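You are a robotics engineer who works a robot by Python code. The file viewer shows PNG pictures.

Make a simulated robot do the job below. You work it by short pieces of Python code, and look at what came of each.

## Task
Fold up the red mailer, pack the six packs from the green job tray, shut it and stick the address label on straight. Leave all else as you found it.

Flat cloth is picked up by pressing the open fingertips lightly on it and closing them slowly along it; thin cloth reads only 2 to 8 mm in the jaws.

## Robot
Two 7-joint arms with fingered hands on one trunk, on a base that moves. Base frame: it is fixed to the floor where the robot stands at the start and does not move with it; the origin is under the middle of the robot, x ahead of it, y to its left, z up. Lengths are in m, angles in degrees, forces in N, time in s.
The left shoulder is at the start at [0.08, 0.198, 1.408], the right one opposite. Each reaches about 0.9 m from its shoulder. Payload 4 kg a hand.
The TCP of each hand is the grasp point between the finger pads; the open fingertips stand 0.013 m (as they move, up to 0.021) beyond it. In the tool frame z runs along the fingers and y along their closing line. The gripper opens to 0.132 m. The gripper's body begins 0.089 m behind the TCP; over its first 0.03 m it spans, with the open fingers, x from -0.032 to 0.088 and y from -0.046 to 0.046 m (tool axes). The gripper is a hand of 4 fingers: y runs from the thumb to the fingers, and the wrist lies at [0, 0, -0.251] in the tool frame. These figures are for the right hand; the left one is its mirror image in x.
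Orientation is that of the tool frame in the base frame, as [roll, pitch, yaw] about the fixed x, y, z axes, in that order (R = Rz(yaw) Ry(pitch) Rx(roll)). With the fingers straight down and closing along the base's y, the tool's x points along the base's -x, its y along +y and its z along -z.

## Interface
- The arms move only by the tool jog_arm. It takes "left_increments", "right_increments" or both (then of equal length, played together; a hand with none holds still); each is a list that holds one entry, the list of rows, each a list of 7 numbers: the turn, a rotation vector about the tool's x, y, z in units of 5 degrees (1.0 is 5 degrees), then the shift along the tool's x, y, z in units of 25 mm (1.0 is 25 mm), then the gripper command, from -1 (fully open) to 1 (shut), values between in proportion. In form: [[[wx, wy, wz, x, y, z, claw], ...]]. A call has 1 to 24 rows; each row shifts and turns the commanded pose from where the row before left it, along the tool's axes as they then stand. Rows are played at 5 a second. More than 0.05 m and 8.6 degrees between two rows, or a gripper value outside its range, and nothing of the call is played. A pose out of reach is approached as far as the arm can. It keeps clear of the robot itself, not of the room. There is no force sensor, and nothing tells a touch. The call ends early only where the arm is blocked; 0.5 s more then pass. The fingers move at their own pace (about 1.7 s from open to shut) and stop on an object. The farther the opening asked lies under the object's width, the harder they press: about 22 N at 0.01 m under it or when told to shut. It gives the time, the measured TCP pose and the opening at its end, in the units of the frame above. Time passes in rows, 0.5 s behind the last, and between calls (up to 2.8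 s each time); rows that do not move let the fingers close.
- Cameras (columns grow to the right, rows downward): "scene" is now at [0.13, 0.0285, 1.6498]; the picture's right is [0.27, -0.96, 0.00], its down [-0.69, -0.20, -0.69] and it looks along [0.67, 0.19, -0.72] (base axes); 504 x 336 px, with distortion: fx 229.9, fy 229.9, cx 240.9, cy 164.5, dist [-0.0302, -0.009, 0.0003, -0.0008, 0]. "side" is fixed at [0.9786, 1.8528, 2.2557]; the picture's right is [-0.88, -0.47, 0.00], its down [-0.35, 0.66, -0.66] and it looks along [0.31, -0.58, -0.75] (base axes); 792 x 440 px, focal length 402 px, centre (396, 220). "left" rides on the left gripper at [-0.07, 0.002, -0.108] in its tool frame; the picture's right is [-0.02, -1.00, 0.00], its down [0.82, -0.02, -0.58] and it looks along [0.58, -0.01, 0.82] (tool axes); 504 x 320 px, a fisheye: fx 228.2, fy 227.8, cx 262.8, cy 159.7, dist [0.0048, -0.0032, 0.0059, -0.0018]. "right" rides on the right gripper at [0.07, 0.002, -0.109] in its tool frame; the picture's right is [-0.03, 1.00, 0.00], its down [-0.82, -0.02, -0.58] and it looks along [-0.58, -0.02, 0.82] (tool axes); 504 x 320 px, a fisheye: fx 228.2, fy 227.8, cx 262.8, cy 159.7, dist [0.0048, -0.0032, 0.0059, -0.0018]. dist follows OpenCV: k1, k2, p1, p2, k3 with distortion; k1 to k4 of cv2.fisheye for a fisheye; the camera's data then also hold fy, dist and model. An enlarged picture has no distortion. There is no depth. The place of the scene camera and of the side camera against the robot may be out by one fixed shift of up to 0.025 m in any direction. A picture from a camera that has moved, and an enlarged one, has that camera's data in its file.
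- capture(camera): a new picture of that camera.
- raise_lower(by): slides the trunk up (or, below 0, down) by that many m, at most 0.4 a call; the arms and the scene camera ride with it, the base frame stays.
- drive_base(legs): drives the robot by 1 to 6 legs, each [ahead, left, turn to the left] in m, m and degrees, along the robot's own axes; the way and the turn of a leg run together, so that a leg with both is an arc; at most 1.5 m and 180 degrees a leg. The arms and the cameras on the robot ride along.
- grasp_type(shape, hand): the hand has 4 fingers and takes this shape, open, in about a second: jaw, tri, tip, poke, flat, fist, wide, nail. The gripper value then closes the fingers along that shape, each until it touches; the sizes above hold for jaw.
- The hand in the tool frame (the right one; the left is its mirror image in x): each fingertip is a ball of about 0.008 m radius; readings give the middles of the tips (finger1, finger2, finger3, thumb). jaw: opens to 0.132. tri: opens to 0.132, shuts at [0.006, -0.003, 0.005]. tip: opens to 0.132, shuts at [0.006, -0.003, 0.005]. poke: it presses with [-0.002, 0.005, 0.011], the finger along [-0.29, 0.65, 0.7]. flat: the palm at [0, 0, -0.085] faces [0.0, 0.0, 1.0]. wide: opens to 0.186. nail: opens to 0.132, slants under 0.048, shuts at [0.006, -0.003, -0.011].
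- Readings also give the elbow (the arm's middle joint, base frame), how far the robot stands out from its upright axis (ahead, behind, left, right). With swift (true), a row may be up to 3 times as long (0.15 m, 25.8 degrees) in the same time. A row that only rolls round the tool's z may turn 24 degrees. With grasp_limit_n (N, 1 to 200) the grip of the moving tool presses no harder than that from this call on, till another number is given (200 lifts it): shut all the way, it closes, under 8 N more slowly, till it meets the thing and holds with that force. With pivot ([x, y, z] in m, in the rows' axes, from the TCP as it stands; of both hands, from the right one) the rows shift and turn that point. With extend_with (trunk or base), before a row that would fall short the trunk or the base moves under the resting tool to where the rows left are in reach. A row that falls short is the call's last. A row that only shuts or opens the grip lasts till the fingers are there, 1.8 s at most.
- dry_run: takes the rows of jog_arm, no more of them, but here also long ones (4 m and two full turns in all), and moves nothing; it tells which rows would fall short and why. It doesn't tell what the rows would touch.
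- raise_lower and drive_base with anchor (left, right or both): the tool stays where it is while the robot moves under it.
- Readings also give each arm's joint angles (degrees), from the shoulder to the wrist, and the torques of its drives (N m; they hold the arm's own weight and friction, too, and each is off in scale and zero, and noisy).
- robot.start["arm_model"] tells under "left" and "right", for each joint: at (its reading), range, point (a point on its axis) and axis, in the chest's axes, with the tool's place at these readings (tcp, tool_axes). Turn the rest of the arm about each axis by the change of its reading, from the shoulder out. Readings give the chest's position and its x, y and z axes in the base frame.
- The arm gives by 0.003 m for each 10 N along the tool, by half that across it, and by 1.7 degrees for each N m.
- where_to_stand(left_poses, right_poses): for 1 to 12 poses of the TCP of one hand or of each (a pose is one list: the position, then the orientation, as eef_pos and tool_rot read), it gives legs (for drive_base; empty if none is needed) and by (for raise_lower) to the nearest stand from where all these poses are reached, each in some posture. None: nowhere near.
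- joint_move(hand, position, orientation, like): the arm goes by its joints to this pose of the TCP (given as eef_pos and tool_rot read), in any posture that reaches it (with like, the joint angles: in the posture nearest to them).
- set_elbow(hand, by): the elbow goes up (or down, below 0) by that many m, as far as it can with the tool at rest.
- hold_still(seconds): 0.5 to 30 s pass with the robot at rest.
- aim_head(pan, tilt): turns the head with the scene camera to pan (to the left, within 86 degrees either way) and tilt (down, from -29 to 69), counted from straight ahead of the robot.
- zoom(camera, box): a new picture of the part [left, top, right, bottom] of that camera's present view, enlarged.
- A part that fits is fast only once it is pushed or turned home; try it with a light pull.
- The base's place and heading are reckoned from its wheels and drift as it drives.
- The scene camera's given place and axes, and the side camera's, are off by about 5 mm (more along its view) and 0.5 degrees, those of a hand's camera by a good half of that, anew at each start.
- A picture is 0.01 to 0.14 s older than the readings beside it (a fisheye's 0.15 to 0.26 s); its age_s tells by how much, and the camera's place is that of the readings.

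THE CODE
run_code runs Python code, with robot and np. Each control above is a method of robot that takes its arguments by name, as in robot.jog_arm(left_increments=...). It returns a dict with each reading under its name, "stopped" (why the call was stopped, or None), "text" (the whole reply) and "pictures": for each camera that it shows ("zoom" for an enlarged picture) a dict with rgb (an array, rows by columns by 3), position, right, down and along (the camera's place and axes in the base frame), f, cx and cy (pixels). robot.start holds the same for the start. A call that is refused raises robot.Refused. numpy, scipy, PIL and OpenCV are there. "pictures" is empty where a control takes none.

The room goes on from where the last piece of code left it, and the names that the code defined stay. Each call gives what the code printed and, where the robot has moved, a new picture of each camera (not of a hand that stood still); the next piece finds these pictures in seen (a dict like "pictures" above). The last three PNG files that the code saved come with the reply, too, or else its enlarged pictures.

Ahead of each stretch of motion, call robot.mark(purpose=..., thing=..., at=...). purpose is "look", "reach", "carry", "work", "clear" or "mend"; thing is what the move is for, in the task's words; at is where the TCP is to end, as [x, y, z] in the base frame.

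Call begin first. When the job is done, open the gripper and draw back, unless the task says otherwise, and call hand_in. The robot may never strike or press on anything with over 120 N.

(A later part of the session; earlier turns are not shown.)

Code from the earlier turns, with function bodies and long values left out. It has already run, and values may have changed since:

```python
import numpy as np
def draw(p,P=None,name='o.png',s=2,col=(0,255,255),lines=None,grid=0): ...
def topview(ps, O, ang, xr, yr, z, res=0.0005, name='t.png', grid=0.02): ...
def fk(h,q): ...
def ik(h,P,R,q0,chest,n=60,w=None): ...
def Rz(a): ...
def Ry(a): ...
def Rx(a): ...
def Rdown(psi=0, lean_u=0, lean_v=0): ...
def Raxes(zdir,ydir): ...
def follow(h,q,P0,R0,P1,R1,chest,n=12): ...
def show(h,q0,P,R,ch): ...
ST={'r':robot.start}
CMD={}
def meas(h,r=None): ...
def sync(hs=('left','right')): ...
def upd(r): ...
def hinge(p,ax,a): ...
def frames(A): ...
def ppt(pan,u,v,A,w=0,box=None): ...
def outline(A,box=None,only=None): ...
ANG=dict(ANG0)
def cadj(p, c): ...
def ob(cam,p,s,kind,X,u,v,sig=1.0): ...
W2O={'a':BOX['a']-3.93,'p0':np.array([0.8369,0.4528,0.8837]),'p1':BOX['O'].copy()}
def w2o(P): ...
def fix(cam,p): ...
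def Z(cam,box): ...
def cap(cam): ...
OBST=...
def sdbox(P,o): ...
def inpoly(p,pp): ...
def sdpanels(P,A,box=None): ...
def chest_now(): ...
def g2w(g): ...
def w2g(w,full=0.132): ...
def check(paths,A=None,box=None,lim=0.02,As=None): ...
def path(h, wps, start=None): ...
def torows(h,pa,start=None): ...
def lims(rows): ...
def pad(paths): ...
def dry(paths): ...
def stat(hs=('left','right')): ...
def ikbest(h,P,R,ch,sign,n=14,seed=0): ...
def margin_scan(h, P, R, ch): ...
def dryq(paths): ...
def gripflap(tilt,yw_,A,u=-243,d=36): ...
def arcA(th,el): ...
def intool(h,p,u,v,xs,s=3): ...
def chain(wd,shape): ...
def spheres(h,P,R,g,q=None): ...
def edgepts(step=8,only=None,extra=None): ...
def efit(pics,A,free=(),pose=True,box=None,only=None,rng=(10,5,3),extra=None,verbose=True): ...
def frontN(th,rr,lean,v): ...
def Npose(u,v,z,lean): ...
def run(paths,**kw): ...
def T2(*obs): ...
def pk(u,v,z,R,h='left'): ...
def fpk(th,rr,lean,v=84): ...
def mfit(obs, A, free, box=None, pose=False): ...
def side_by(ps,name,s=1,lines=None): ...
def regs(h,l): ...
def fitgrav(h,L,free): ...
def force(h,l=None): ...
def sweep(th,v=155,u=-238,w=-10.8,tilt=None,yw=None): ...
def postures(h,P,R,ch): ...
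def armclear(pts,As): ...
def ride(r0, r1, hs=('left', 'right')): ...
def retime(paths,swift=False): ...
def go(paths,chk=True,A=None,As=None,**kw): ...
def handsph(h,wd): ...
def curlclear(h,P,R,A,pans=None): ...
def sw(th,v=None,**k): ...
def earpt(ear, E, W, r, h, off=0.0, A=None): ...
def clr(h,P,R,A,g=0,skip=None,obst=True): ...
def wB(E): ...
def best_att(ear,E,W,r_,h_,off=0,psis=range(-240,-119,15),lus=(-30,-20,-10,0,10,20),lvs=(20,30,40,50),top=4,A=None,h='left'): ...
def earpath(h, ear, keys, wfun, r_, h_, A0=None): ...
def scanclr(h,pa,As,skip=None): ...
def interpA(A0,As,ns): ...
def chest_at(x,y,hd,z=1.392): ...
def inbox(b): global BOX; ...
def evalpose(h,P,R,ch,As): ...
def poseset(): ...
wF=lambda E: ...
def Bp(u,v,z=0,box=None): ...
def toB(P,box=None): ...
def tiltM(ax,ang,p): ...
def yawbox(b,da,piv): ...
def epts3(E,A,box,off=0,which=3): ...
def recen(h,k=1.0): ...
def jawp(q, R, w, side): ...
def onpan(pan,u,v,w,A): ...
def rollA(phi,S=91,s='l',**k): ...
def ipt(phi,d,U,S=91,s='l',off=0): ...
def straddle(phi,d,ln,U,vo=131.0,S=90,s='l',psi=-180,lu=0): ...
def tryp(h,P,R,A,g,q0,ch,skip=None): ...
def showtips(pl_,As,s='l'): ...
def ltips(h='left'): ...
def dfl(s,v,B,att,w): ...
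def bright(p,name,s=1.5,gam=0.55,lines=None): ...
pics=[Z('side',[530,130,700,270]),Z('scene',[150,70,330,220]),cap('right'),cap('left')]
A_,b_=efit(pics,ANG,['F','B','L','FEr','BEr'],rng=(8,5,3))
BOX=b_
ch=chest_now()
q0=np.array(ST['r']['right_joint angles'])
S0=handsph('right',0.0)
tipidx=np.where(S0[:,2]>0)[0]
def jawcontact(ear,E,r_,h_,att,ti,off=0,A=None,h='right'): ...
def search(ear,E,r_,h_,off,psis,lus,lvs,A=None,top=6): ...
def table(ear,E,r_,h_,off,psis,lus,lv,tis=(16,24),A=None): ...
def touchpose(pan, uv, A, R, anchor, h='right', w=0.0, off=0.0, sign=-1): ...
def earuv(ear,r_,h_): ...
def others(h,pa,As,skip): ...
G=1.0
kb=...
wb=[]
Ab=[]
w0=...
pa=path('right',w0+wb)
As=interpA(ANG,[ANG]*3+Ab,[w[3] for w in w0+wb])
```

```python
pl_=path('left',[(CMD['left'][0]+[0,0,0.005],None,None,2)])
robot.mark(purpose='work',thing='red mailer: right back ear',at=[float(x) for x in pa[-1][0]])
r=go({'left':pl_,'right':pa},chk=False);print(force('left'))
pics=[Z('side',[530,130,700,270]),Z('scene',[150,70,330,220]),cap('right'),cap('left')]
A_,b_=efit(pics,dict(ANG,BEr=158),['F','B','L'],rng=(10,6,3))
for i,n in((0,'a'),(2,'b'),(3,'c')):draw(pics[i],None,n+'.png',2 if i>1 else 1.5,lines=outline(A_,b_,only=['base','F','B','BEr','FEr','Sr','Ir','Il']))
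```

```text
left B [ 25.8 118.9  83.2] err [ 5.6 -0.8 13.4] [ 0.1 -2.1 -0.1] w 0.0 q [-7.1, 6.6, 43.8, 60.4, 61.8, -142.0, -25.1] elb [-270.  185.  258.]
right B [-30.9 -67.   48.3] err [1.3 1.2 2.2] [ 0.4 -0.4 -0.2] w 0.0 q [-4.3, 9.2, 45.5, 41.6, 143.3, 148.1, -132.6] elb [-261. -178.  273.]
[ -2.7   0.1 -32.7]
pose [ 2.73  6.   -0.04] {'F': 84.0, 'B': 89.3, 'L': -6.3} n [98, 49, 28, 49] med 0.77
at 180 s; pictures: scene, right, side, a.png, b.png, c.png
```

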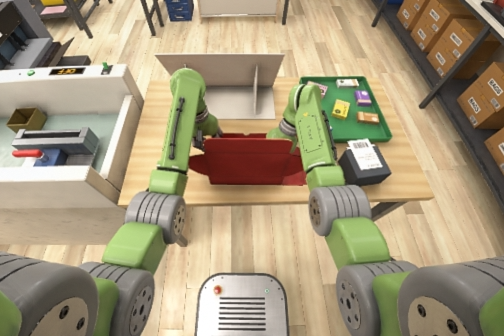

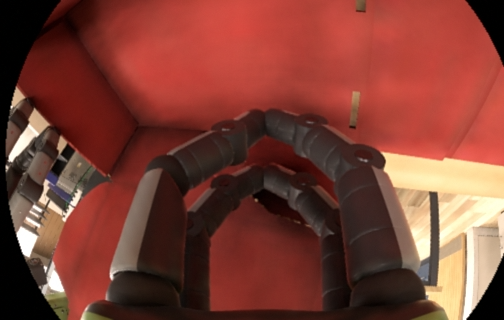

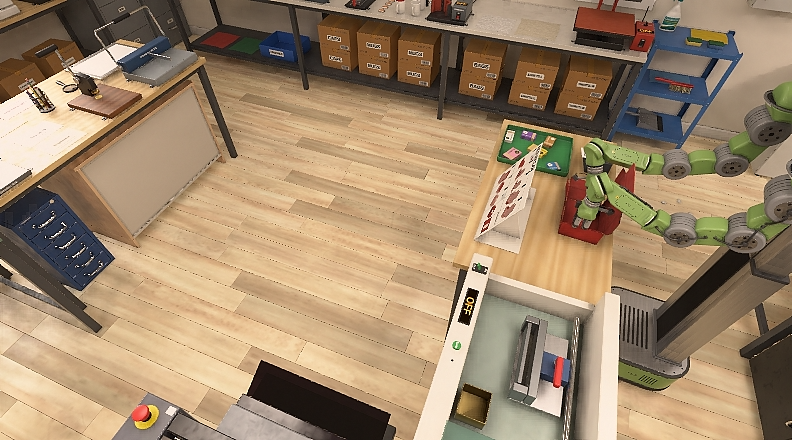

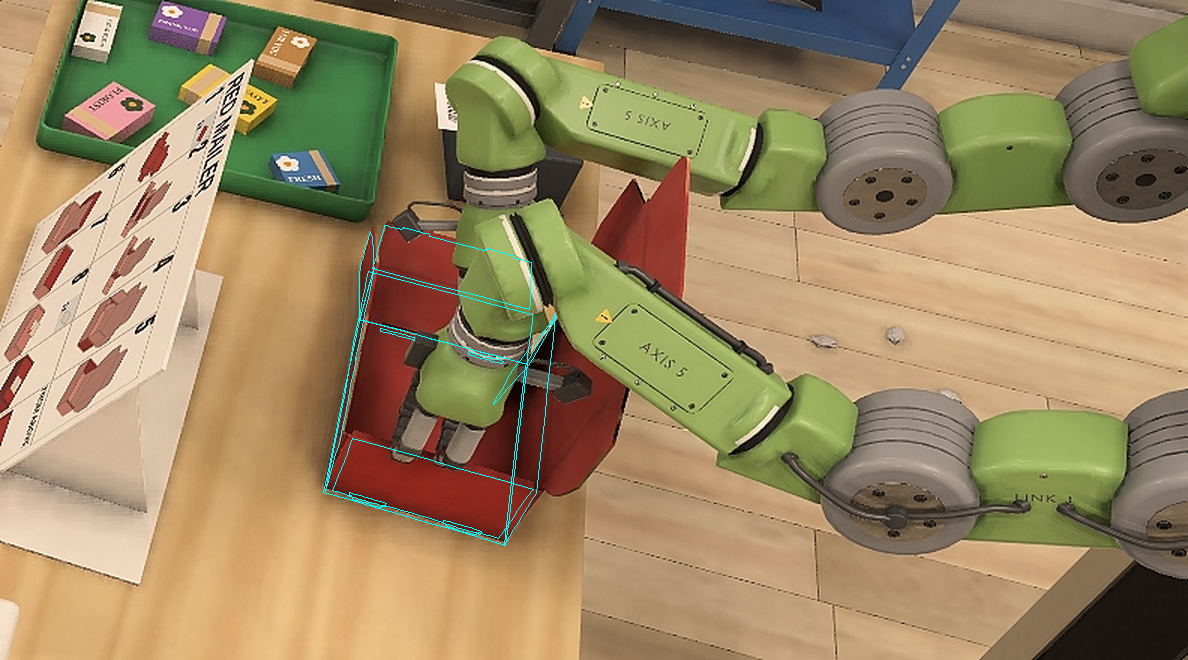

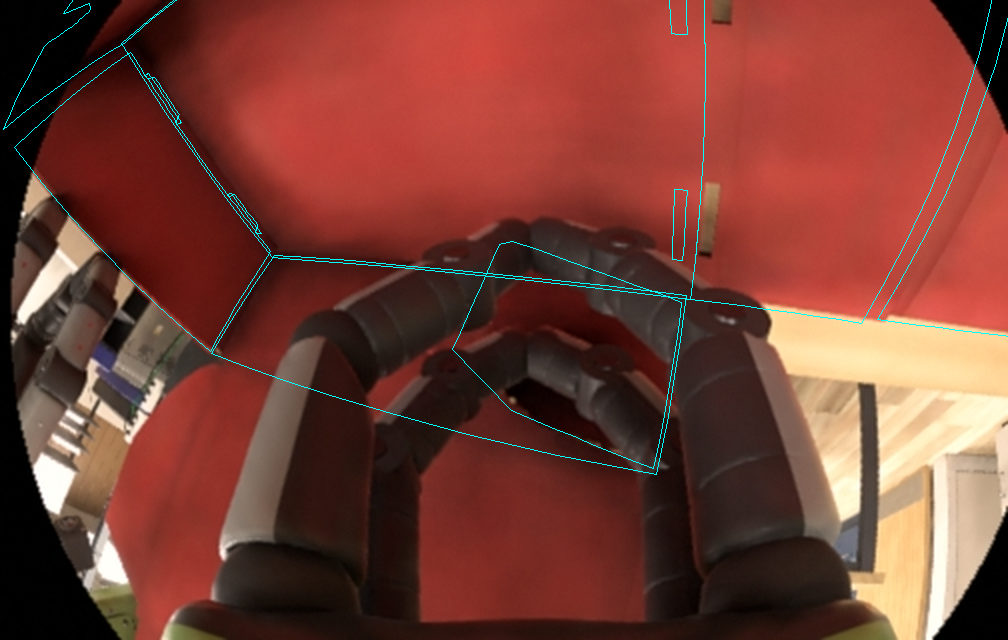

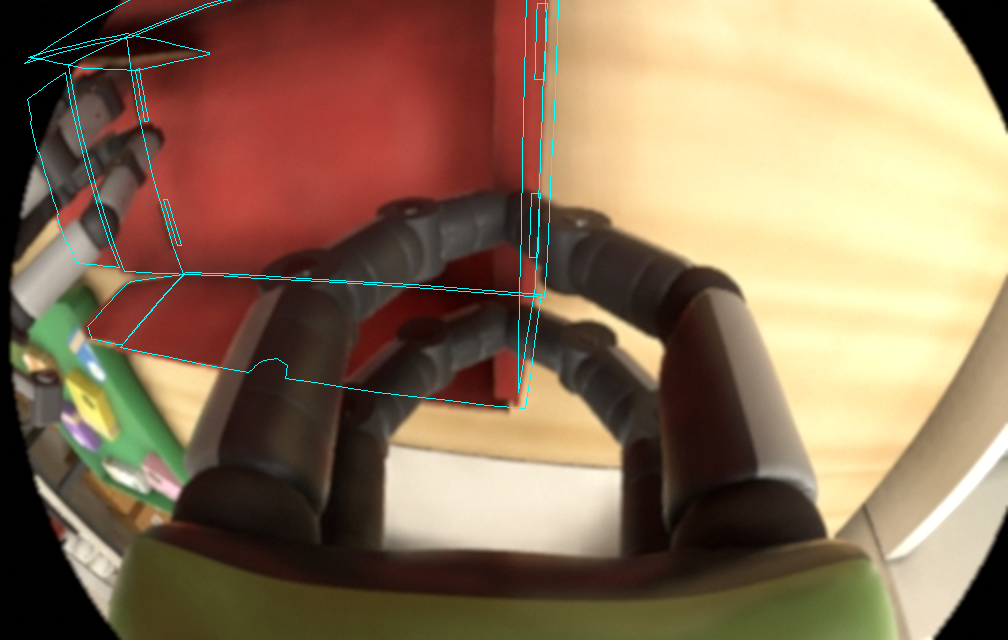

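```python
pR=Z('right',[320,0,420,140]);pL=Z('left',[50,20,110,140]);draw(pR,None,'a.png',1.5,lines=outline(ANG,BOX,only=['base','Sr']));draw(pL,None,'b.png',1.5,lines=outline(ANG,BOX,only=['base','Sr']))
pL2=Z('left',[220,150,300,230]);draw(pL2,None,'c.png',1.5,lines=outline(ANG,BOX,only=['F','Sl','Rl']))
```

```text
at 180 s; pictures: a.png, b.png, c.png
```

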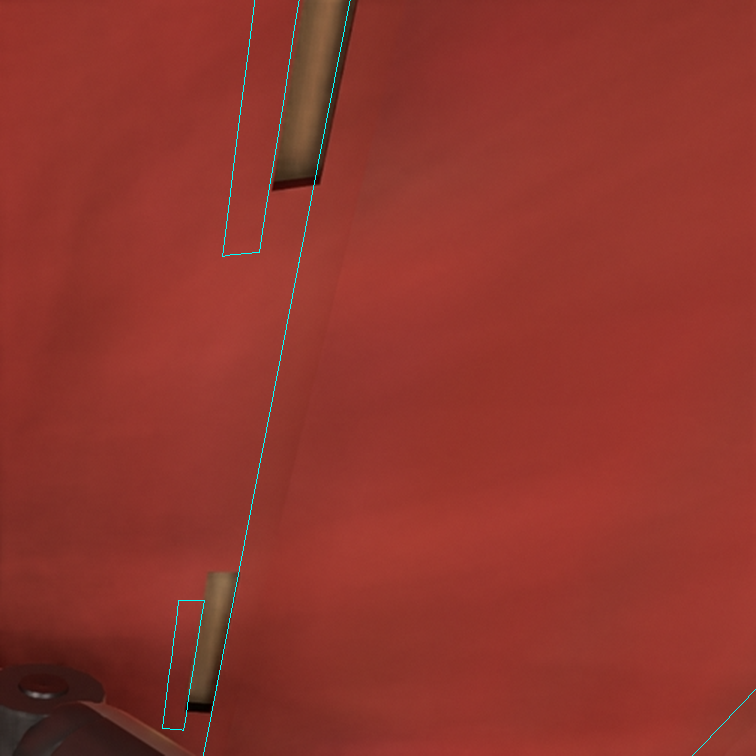

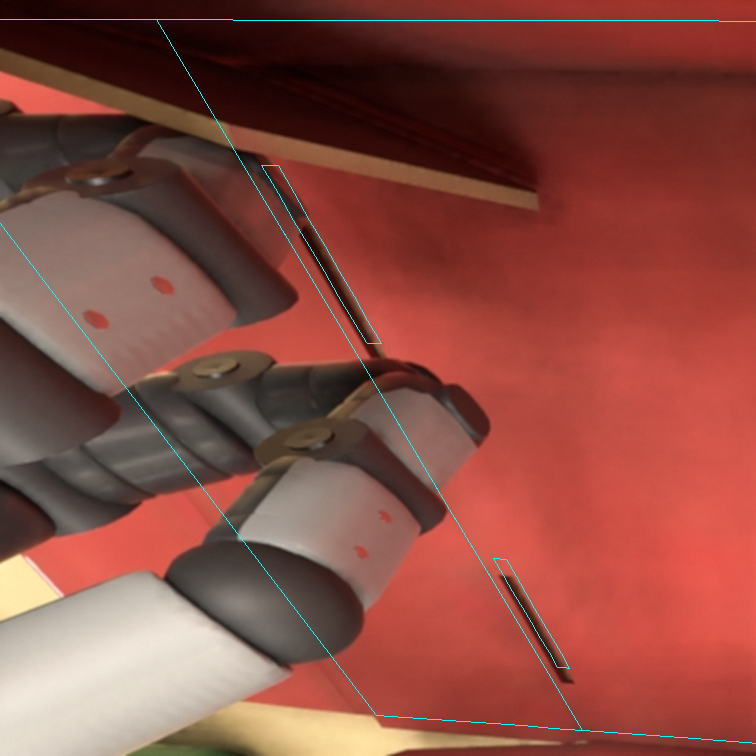

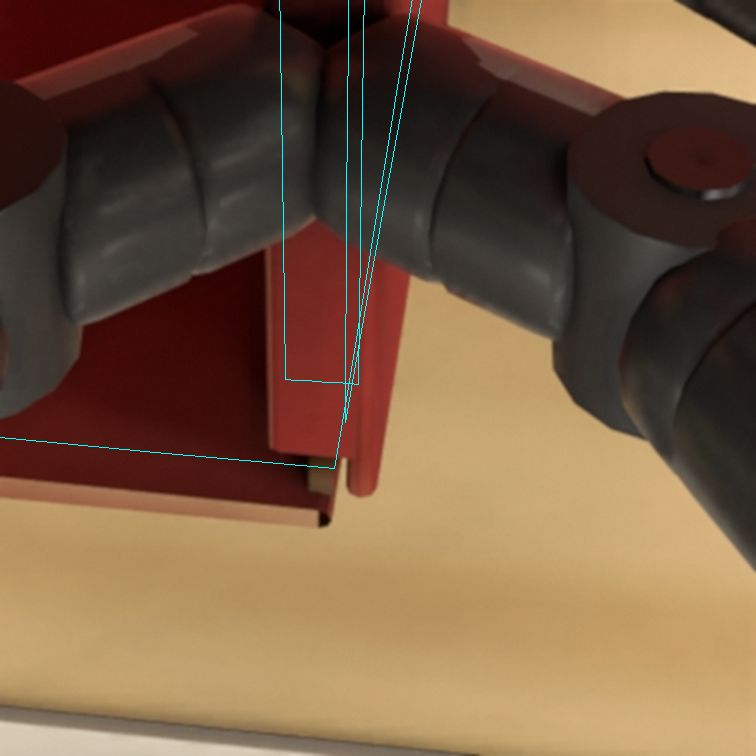

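```python
obs=[(pR,1.5,'base',(25.5,-112),(273,189)),(pR,1.5,'base',(25.5,-116),(321,184)),(pR,1.5,'base',(-25.5,-112),(207,573)),(pR,1.5,'base',(-25.5,-116),(236,572)),(pR,1.5,'base',(-58,-112),(189,711)),(pR,1.5,'base',(-58,-116),(212,712)),
(pL,1.5,'base',(25.5,-114),(506,575)),(pL,1.5,'base',(58,-114),(568,682)),(pL2,1.5,'Rl',(76.5,200),(283,450)),(pL2,1.5,'F',(152.5,118.5),(327,518))]
A2,b2=mfit(obs,ANG,['F'],pose=True);BOX=b2;ANG.update(F=A2['F'],B=87,L=-3,BEr=81);recen('right');stat()
kf=[(-7,(180,6,-20),10,2),(-5,(180,5,-20),0,1),(28,(180,2,-20),0,2),(60,(180,0,-20),0,2),(95,(180,-2,-20),0,2),(128,(180,-3,-20),0,2),(158,(180,-4,-20),0,3)]
wf=[];Af=[]
for E,att,off,n in kf:
    A=dict(ANG,FEr=E);Af.append(A);anc=(-0.018*np.cos(np.radians(np.clip(E*1.1,0,180))),0.004,0.005)
    wf.append((*touchpose('FEr',earuv('FEr',58,50),A,Rdown(*att),anc,off=off),G,n));print(E,np.round(toB(wf[-1][0])))
w0=[(Bp(-6,-100,62),Rdown(178,17,-20),G,2),(Bp(35,-150,100),Rdown(180,12,-20),G,3),(Bp(115,-178,92),Rdown(180,7,-20),G,3)]
pa=path('right',w0+wf);As=interpA(dict(ANG,BEr=158),[dict(ANG,BEr=125),ANG,ANG]+Af,[w[3] for w in w0+wf])
scanclr('right',pa[:11],As);others('right',pa,As,['FEr']);check({'right':pa},As=As);print(dryq(retime({'right':pa})),len(retime({'right':pa})['right']))
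```

```text
[ 4.8 -3.7  0.4] {'F': 82.3} [-1.4  0.2 -2.6  0.1  0.2 -0.8 -0.2 -0.5 -0.2 -0.9 -0.5 -0.8 -0.8  1.1 -0.5  0.4 -3.  -2.5 -2.3  0.1]
left B [ 21.9 122.4  83.2] err [ 5.6 -0.9 13.4] [ 0.1 -2.1 -0.1] w 0.0 q [-7.1, 6.6, 43.8, 60.4, 61.8, -142.0, -25.1] elb [-273.  190.  258.]
right B [-36.2 -63.   48.3] err [0. 0. 0.] [ 0.4 -0.5 -0.2] w 0.0 q [-4.3, 9.2, 45.5, 41.6, 143.3, 148.1, -132.6] elb [-267. -172.  273.]
-7 [ 133. -170.   49.]
-5 [ 121. -172.   51.]
28 [  92. -176.   55.]
60 [  57. -167.   60.]
95 [  23. -133.   62.]
128 [ 15. -96.  62.]
158 [ 35. -67.  58.]
0:BEr-3 1:BEr3 2:BEr15 3:BEr32 4:FEr39 5:FEr20 6:FEr19 7:FEr18 8:FEr5 9:FEr10 10:FEr0
0:BEr-3 1:BEr3 2:BEr15 3:BEr32 4:F40 5:F33 6:F44 7:F46 8:F41 9:table34 10:F35 11:F35 12:F38 13:F33 14:F31 15:BEr22 16:BEr5 17:BEr-0 18:BEr7 19:BEr15 20:BEr22 21:F24
22 rows; left/tip/Il -9@0, right/IK -8@9, left/tip/FEl -7@0, left/tip/Rl -4@0, left/tip/Sl -4@0, right/tip/BEr -3@0, right/tip/FEr -2@17, left/tip/BEl 2@0, right/fing/FEr 2@13, left/fing/Rl 6@0, left/fing/Il 6@0, right/fing/BEr 6@17, right/arm/Dr 9@21, right/arm/T 15@21, right/arm/L 19@21 {'right': array([  -5.,   13.,   25.,   70.,  154.,  128., -127.])}
right hand would fall short: row 10 (row 10: joint 5 at its end (1 is at the shoulder); short by 0.006 m and 0.0 degrees; another posture of the arm reaches the last pose 22
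at 180 s; pictures: scene, side
```

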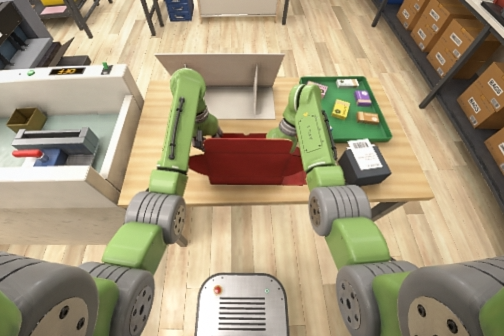

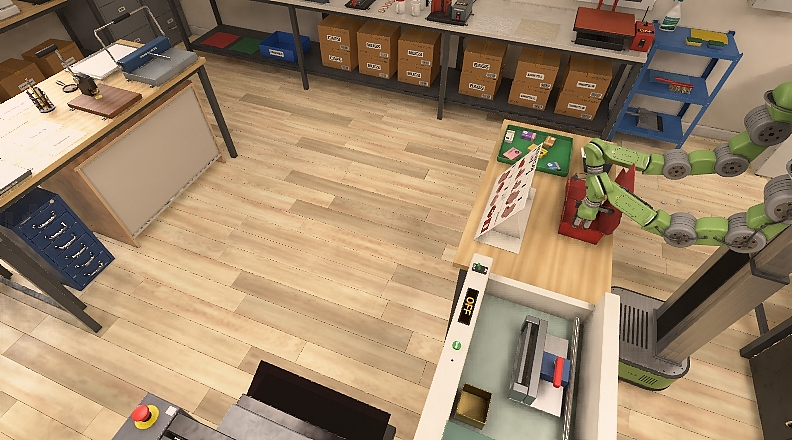

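```python
kf=[(-7,(180,4,-14),10,58,2),(-5,(180,3,-14),0,58,1),(28,(180,1,-15),0,56,2),(60,(180,0,-17),0,53,2),(95,(180,-1,-19),0,48,2),(128,(180,-2,-20),0,46,2),(158,(180,-2,-21),0,52,3)]
wf=[];Af=[]
for E,att,off,r_,n in kf:
    A=dict(ANG,FEr=E);Af.append(A);anc=(-0.018*np.cos(np.radians(np.clip(E*1.05,0,180))),0.004,0.005)
    wf.append((*touchpose('FEr',earuv('FEr',r_,48),A,Rdown(*att),anc,off=off),G,n))
w0=[(Bp(-6,-100,64),Rdown(178,17,-20),G,2),(Bp(38,-150,100),Rdown(180,11,-18),G,3),(Bp(122,-176,96),Rdown(180,5,-14),G,3)]
pa=path('right',w0+wf);As=interpA(dict(ANG,BEr=158),[dict(ANG,BEr=125),ANG,ANG]+Af,[w[3] for w in w0+wf])
scanclr('right',pa[:11],As);others('right',pa,As,['FEr'])
robot.mark(purpose='work',thing='red mailer: right front ear',at=[float(x) for x in pa[-1][0]])
r=go({'right':pa},As=As)
if r:
    pics=[Z('side',[530,130,700,270]),Z('scene',[150,70,330,220]),cap('right'),cap('left')]
    A_=dict(ANG,FEr=158)
    for i,n in((0,'a'),(2,'b'),(3,'c')):draw(pics[i],None,n+'.png',2 if i>1 else 1.5,lines=outline(A_,BOX,only=['base','F','B','BEr','FEr','Sr','Ir','Il']))
```

```text
0:BEr-3 1:BEr4 2:BEr17 3:BEr33 4:FEr36 5:FEr18 6:FEr24 7:FEr22 8:FEr7 9:FEr10 10:FEr0
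0:BEr-3 1:BEr4 2:BEr17 3:BEr33 4:F38 5:F32 6:F42 7:F46 8:F40 9:table33 10:F30 11:F30 12:F33 13:F30 14:F25 15:F24 16:BEr15 17:BEr9 18:BEr8 19:BEr14 20:BEr19 21:F22
22 rows; left/tip/Il -9@0, left/tip/FEl -7@0, left/tip/Rl -4@0, left/tip/Sl -4@0, right/tip/BEr -3@0, right/tip/FEr -2@17, right/fing/FEr -1@13, left/tip/BEl 2@0, left/fing/Rl 6@0, left/fing/Il 6@0, right/fing/BEr 8@18, right/arm/Dr 14@21 {'right': array([  -3.,   10.,   36.,   58.,  157.,  125., -127.])}
right B [ 36.6 -70.1  57.3] err [-0.5  2.3  1. ] [-0.1 -0.3  0. ] w 0.0 q [-3.3, 9.1, 36.8, 58.9, 157.0, 125.5, -127.3] elb [-277. -173.  248.]
at 184 s; pictures: scene, right, side, a.png, b.png, c.png
```

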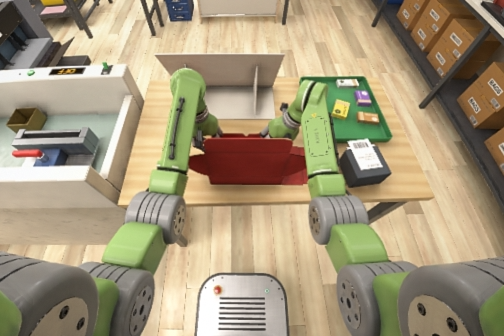

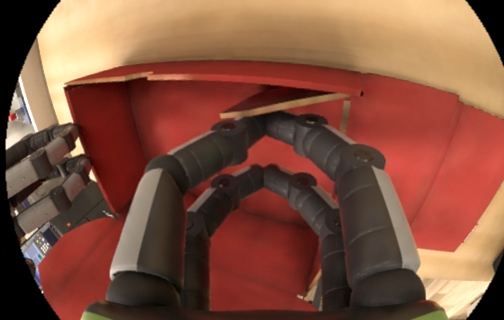

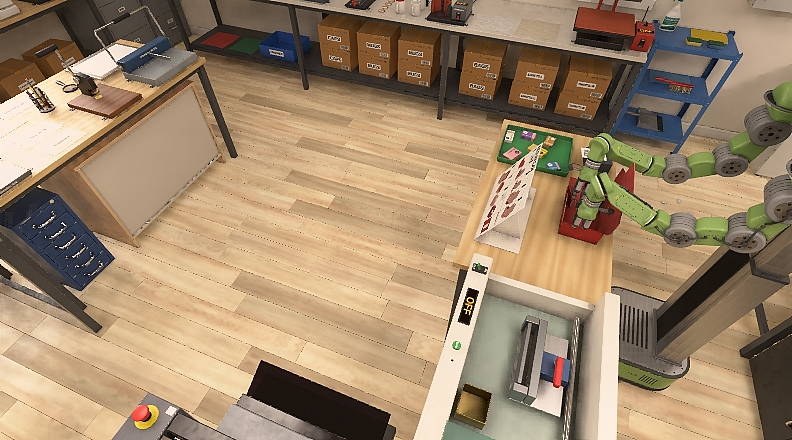

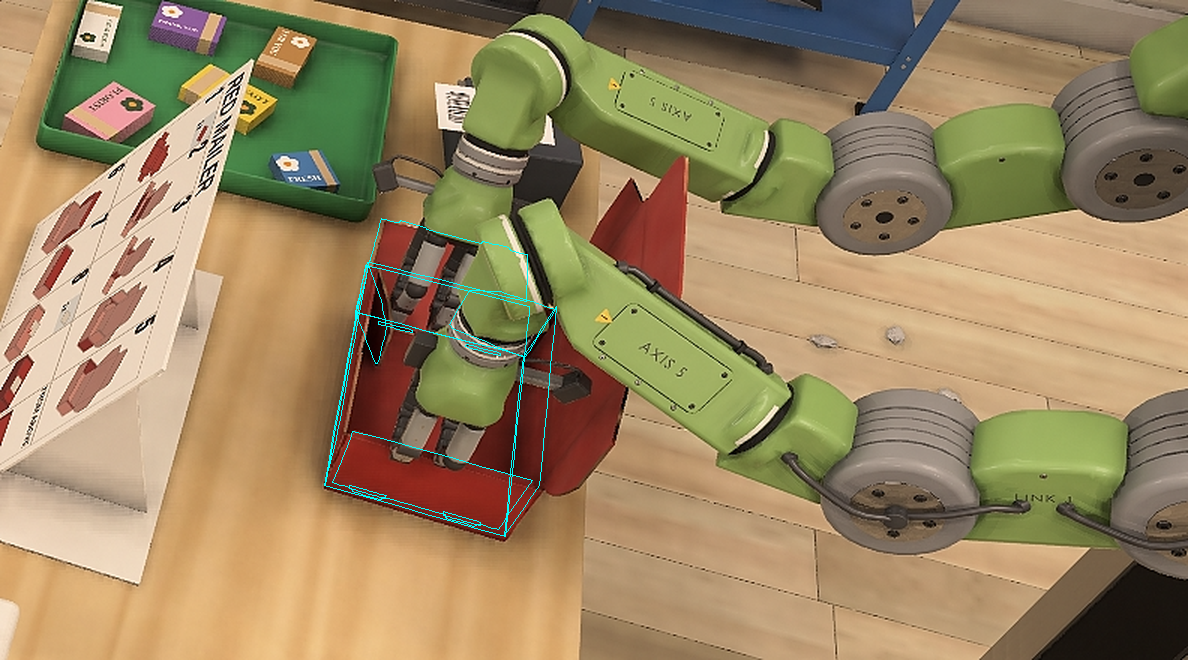

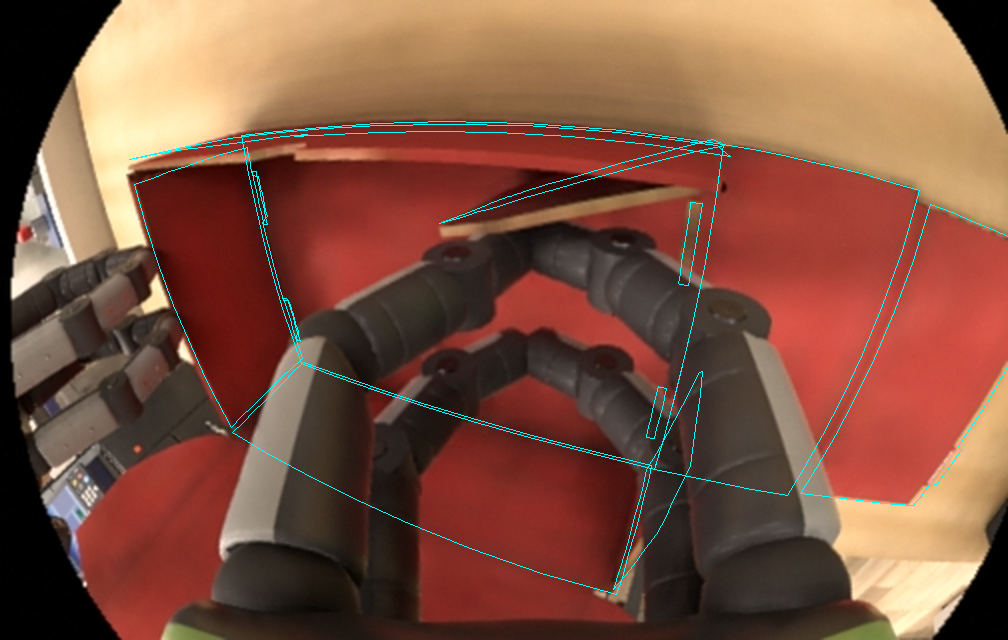

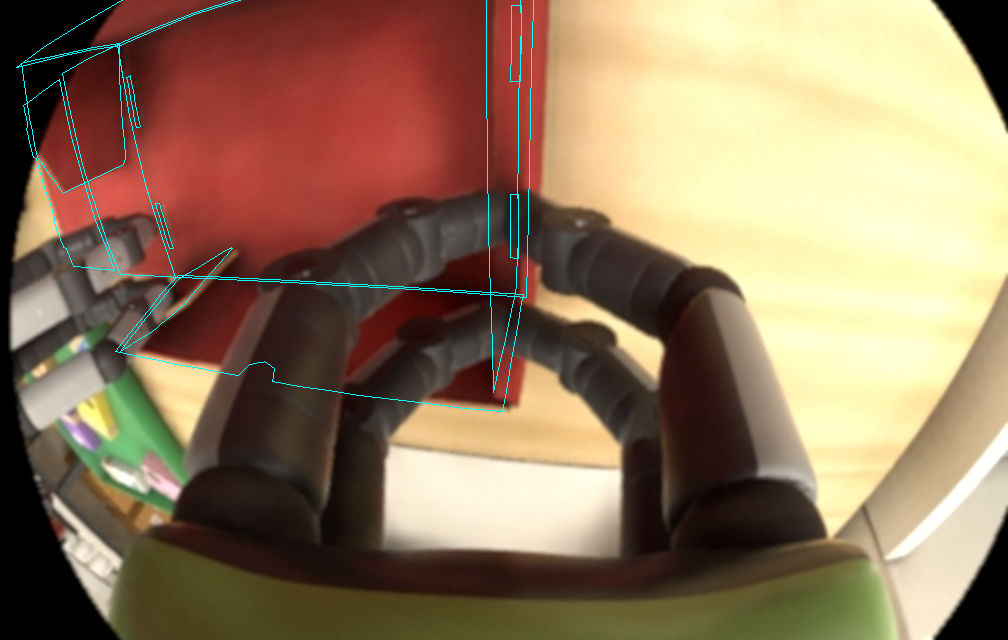

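```python
ANG.update(F=86,FEr=81,BEr=81);recen('right');ch=chest_now();q0=np.array(ST['r']['right_joint angles'])
for U_ in(30,0,-25):
  for lu in(0,8,15):
    row=[]
    for lv in(-15,-20,-25,-30,-35):
        P,R,g=jawp((U_,-285,10),Rdown(180,lu,lv),0.08,1);q,e,a,pts=ik('right',P,R,q0,ch,150);c=clr('right',P,R,dict(ANG),g)
        row.append('%d:%s q5=%d lab%d'%(lv,'ok' if e<0.001 else '%dmm'%(e*1000),q[4],c['label']))
    print(U_,lu,row)
print(np.round(Rz(BOX['a']).T@Rdown(180,0,-20)[:,1],2))
```

```text
30 0 ['-15:ok q5=149 lab12', '-20:ok q5=153 lab7', '-25:ok q5=157 lab3', '-30:ok q5=160 lab-1', '-35:ok q5=161 lab-5']
30 8 ['-15:ok q5=145 lab10', '-20:ok q5=149 lab6', '-25:ok q5=153 lab2', '-30:ok q5=157 lab-2', '-35:ok q5=161 lab-7']
30 15 ['-15:ok q5=143 lab11', '-20:ok q5=147 lab6', '-25:ok q5=152 lab2', '-30:ok q5=156 lab-1', '-35:ok q5=161 lab-4']
0 0 ['-15:ok q5=146 lab11', '-20:ok q5=150 lab6', '-25:ok q5=153 lab2', '-30:ok q5=157 lab-1', '-35:ok q5=160 lab-6']
0 8 ['-15:ok q5=141 lab11', '-20:ok q5=144 lab6', '-25:ok q5=148 lab2', '-30:ok q5=152 lab-1', '-35:ok q5=156 lab-5']
0 15 ['-15:ok q5=137 lab12', '-20:ok q5=141 lab8', '-25:ok q5=145 lab4', '-30:ok q5=149 lab1', '-35:ok q5=154 lab-3']
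-25 0 ['-15:ok q5=144 lab14', '-20:ok q5=148 lab10', '-25:ok q5=151 lab6', '-30:ok q5=154 lab1', '-35:ok q5=157 lab-3']
-25 8 ['-15:ok q5=138 lab13', '-20:ok q5=141 lab9', '-25:ok q5=145 lab5', '-30:ok q5=148 lab0', '-35:ok q5=151 lab-4']
-25 15 ['-15:ok q5=133 lab13', '-20:ok q5=137 lab8', '-25:ok q5=141 lab4', '-30:ok q5=144 lab0', '-35:ok q5=148 lab-7']
[-0.   -0.94 -0.34]
at 184 s; pictures: none, as the robot has not moved
```

```python
def obl(k):
    c,a,hs=OBST[k];C=w2o(c);R=Rz(a+W2O['a']);V=lambda i,j,l:C+R@(np.array(hs)*[i,j,l])
    return [[V(i,j,l) for i,j in((1,1),(1,-1),(-1,-1),(-1,1),(1,1))] for l in(1,-1)]+[[V(i,j,1),V(i,j,-1)] for i in(1,-1) for j in(1,-1)]
p2=Z('scene',[300,110,420,210]);draw(p2,None,'a.png',1.5,lines=obl('label')+obl('tray'))
print(np.round(toB(np.array(obl('label')[0]))))
pR=cap('right');draw(pR,None,'b.png',2,lines=obl('label'))
```

```text
[[  21. -326.   73.]
 [  37. -429.   73.]
 [ -86. -447.   73.]
 [-101. -345.   73.]
 [  21. -326.   73.]]
at 184 s; pictures: a.png, b.png
```

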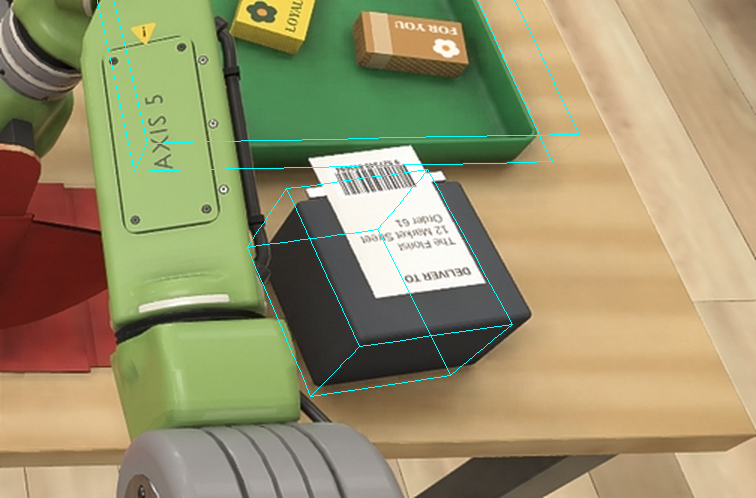

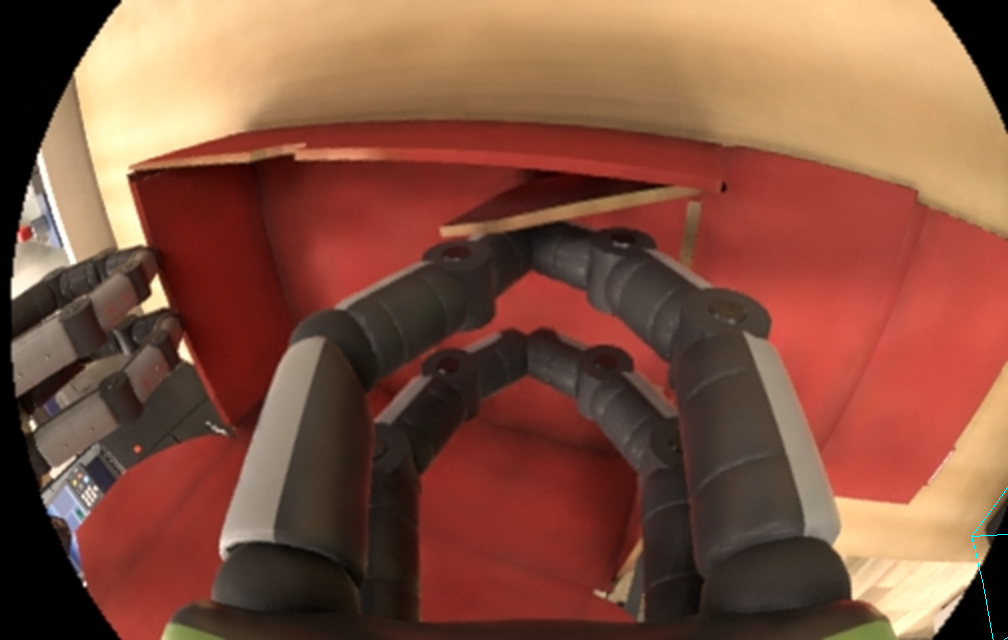

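```python
c,a,hs=OBST['label'];OBST['label']=([c[0]-0.002,c[1]-0.006,c[2]],a,hs)
W=0.075;U=8
for phi,P,R in((0,Bp(15,-95,150),Rdown(180,3,-27)),(90,Bp(15,-97,68),Rdown(180,6,-25)),(140,Bp(15,-104,40),Rdown(180,11,-14)),(180,Bp(15,-117,33),Rdown(180,15,-7)),(181,Bp(15,-120,86),Rdown(180,2,-7))):
    q,e,a_,pts=ik('right',P,R,q0,ch,200);print(phi,evalpose('right',P,R,ch,[ANG]),round(armclear([pts[2],pts[3],pts[4],pts[5]],[ANG])*1000),np.round(q),round(e*1000))
Rh=Rdown(180,0,-27)
pre=jawp((U,-292,75),Rh,W,1)
pr_=path('right',[(Bp(14,-92,78),Rdown(180,-1,-21),G,2),(Bp(10,-140,112),Rdown(180,0,-23),w2g(0.02),2),(*pre,5)])
ql=toB(CMD['left'][0]);print(ql)
pl_=path('left',[(None,None,None,4),(Bp(ql[0]+1,ql[1]+11.5,ql[2]+0.5),Rdown(-180,2,16),None,5)])
TB=dict(BOX,M=tiltM((-1,0,0),6.5,(0,122,-2.7)))
with inbox(TB): scanclr('right',pr_,[dict(ANG,FEr=120)]*2+[ANG])
check({'left':pl_,'right':pr_});print(dryq(retime({'left':pl_,'right':pr_})))
```

```text
0 (61, 74) 62 [   2.    7.   52.   54.  145.  153. -145.] 0
90 (13, 51) 27 [   2.   11.   39.   52.  153.  138. -137.] 0
140 (-4, 24) 15 [  -3.   17.   36.   44.  143.  138. -135.] 0
180 (-5, 12) 11 [  -5.   23.   34.   37.  135.  139. -136.] 0
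181 (12, 27) 15 [  -5.    6.   48.   54.  132.  143. -139.] 0
[ 16.3756 123.2839  69.8374]
0:FEr-7 1:FEr-7 2:BEr-4 3:FEr11 4:FEr23 5:FEr39 6:Ir40 7:Ir31 8:label18
9 rows; left/tip/Il -9@0, left/tip/FEl -9@5, left/tip/Sl -8@6, left/tip/Rl -5@5, left/tip/BEl 2@0, left/fing/Il 6@5, left/fing/Rl 6@5, left/fing/Sl 7@7 {'left': array([  -0.,    7.,   42.,   59.,   70., -139.,  -31.]), 'right': array([  21.,   10.,   48.,   46.,  147.,  148., -163.])}
every row is in reach
at 184 s; pictures: scene, side
```

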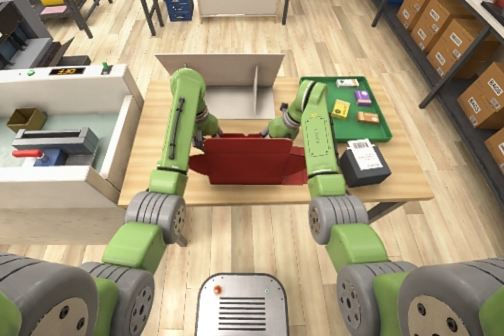

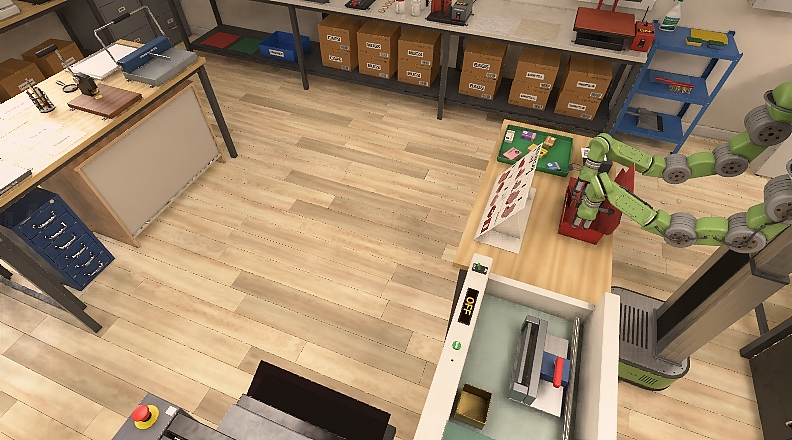

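```python
robot.mark(purpose='reach',thing='red mailer: right side panel (left hand tips the box to open a gap)',at=[float(x) for x in pre[0]])
r=go({'left':pl_,'right':pr_},chk=False);print(force('left'))
pics=[Z('side',[530,130,700,270]),Z('scene',[150,70,350,220]),cap('right'),cap('left')]
A_,b_=efit(pics,dict(ANG,roll=6),['roll','F','B'],only=['Sr','Ir','F','L','T','Dl','Dr'],rng=(20,12,6,3))
TB=dict(b_,M=tiltM((-1,0,0),A_['roll'],(0,120.5,-2.7)))
for i,n in((0,'a'),(2,'b'),(1,'c')):draw(pics[i],None,n+'.png',2 if i>1 else 1.5,lines=outline(A_,TB,only=['base','F','B','BEr','FEr','Sr','Ir','Il','T','L']))
```

```text
left B [ 23.  134.3  84.2] err [ 5.7 -0.4 13.9] [ 0.1 -1.8  0. ] w 0.0 q [-0.4, 5.1, 44.5, 60.2, 70.6, -139.8, -29.4] elb [-278.  213.  258.]
right B [   5.7 -255.8   97.5] err [-2.3 -2.1 -2.6] [ 0.  -0.6  0.1] w 0.0741 q [21.7, 8.2, 49.8, 46.6, 146.9, 148.0, -164.1] elb [-277. -250.  278.]
[ -6.9   0.3 -24.1]
pose [-0.43  2.23 -0.03] {'roll': 6.3, 'F': 85.6, 'B': 86.8} n [110, 84, 90, 14] med 0.84
at 187 s; pictures: scene, right, left, side, a.png, b.png, c.png
```

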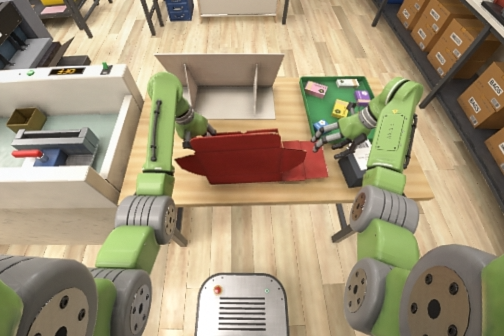

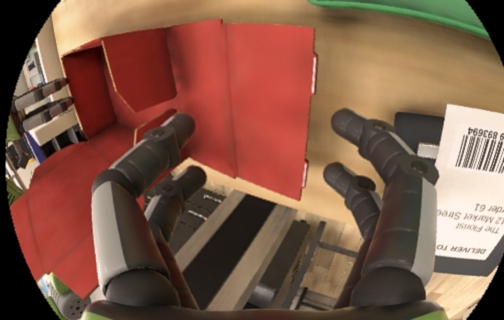

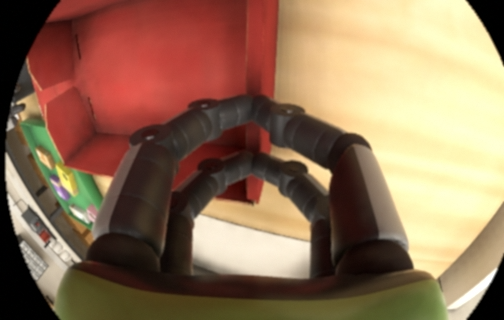

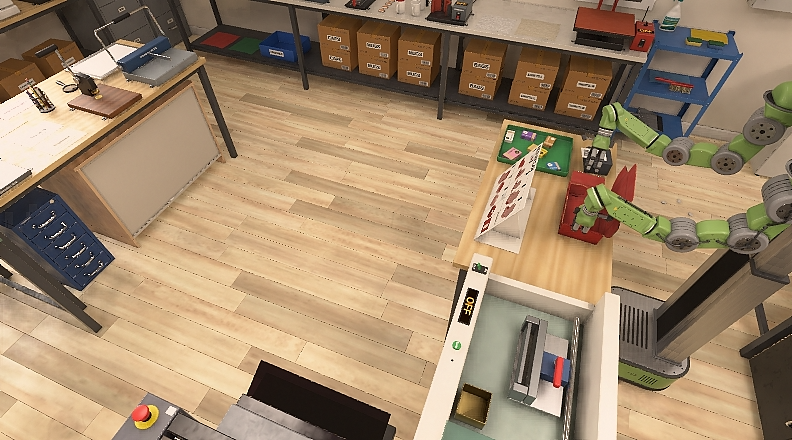

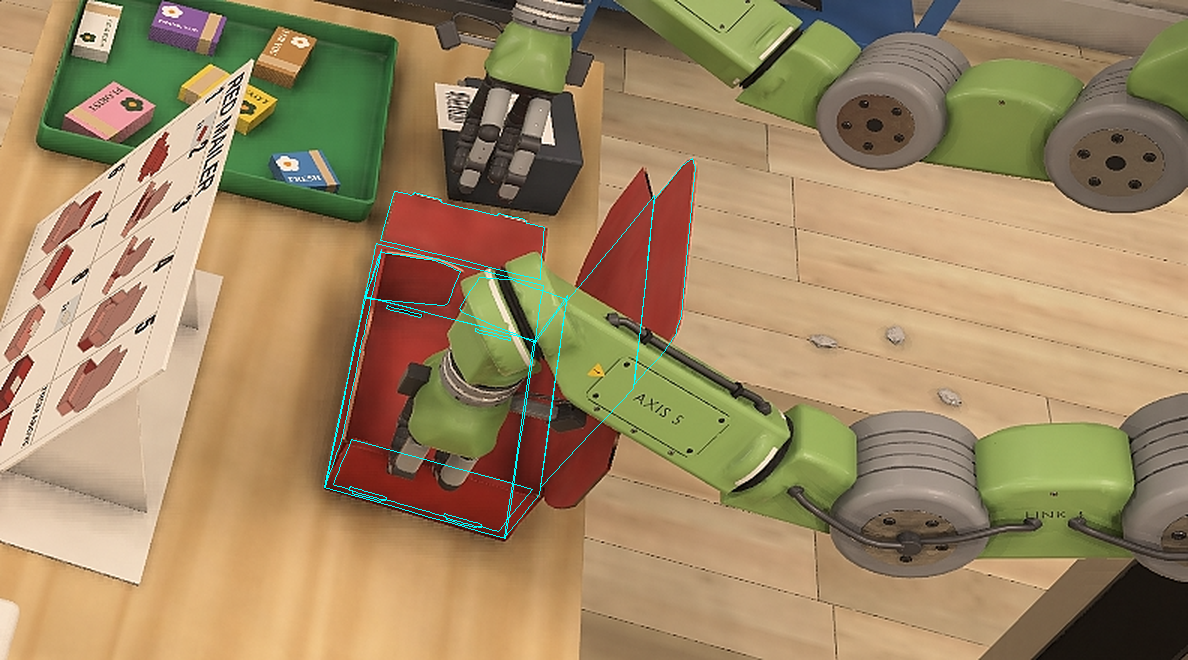

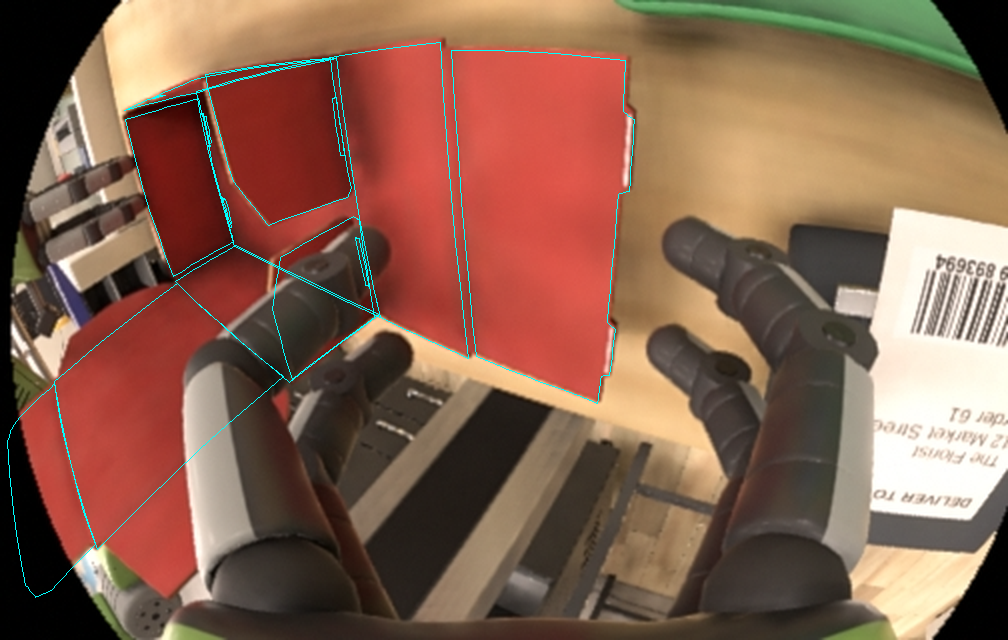

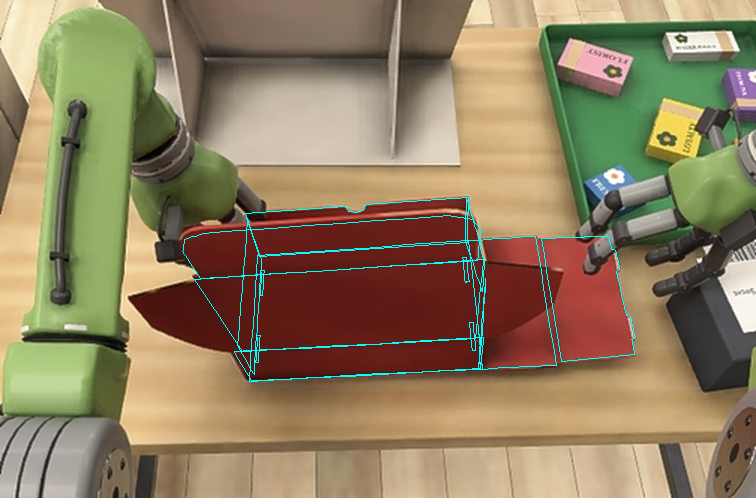

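```python
BOX=b_;ANG.update(F=86,B=86.8,FEr=80,BEr=79);recen('right')
wr=[(*jawp((U,-288,24),Rh,W,1),3),(*jawp((U,-257,19),Rh,W,1),2)]
AsR=[]
for S,n in((17,3),(30,2),(44,2),(58,2),(71,2),(82,1),(91,2)):
    A=dict(ANG,Sr=S);AsR.append(A);wr.append((*jawp(onpan('Ir',U+S*0.07,-253,-11.1,A),Rdown(180,0,-27),W,1),n))
pr_=path('right',wr)
ql2=toB(CMD['left'][0])
pl_=path('left',[(None,None,None,5),(Bp(ql2[0]+1,ql2[1]-11.5,ql2[2]-1),Rdown(-180,2,9),None,4)])
As=interpA(ANG,[ANG]*2+AsR,[w[3] for w in wr])
with inbox(TB): scanclr('right',pr_[:6],[ANG])
others('right',pr_,As,['Ir'])
robot.mark(purpose='work',thing='red mailer: right side wall',at=[float(x) for x in pr_[-1][0]])
r=go({'left':pl_,'right':pr_},As=As)
if r:
    print(ltips('right'),force('left'))
    pics=[Z('side',[530,130,700,270]),Z('scene',[150,70,350,220]),cap('right'),cap('left')]
    A_,b_=efit(pics,rollA(8,87,'r',FEr=86,BEr=86),['Sr','R1r'],only=['Sr','Ir','F','L','T','Dl','Dr'],rng=(12,6,3))
    for i,n in((0,'a'),(2,'b'),(3,'c')):draw(pics[i],None,n+'.png',2 if i>1 else 1.5,lines=outline(A_,b_,only=['base','F','B','BEr','FEr','Sr','Ir','Il']))
```

```text
0:label6 1:label1 2:label5 3:Ir8 4:Ir-1 5:Ir-3
0:label6 1:label1 2:label5 3:table15 4:table13 5:table14 6:table18 7:table22 8:FEr31 9:FEr35 10:FEr41 11:Rr44 12:Rr44 13:Rr44 14:Rr45 15:Rr44 16:Rr44 17:Rr44 18:Rr44
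19 rows; left/tip/Sl -9@6, right/fing/Ir -8@7, left/tip/FEl -8@7, left/tip/Il -8@7, right/tip/Ir -8@6, left/tip/Rl -5@7, right/fing/label 1@1, left/tip/BEl 3@7, left/fing/Il 6@7, left/fing/Rl 6@7, left/fing/Sl 7@5 {'left': array([  -5.,    8.,   42.,   58.,   63., -140.,  -27.]), 'right': array([   1.,    5.,   53.,   59.,  147.,  151., -142.])}
left B [ 22.7 121.3  83.5] err [ 4.   0.3 14.2] [ 0.2 -1.7  0.2] w 0.0 q [-5.5, 6.5, 44.3, 59.4, 64.0, -140.9, -25.8] elb [-273.  193.  259.]
right B [ 15.9 -89.8 158.2] err [1.5 0.2 1.5] [-0.1 -0.5  0.2] w 0.0754 q [1.7, 4.4, 53.7, 58.1, 146.9, 151.0, -142.6] elb [-273. -192.  283.]
[[  34.4 -127.7  132.5]
 [  -1.3 -128.5  132.5]
 [  -2.   -47.7  173.8]
 [  33.   -47.7  173.9]] [  0.3  -2.1 -32. ]
pose [2.37 0.44 0.38] {'Sr': 83.2, 'R1r': 13.7} n [89, 76, 21, 17] med 0.59
at 192 s; pictures: scene, right, left, side, a.png, b.png, c.png
```

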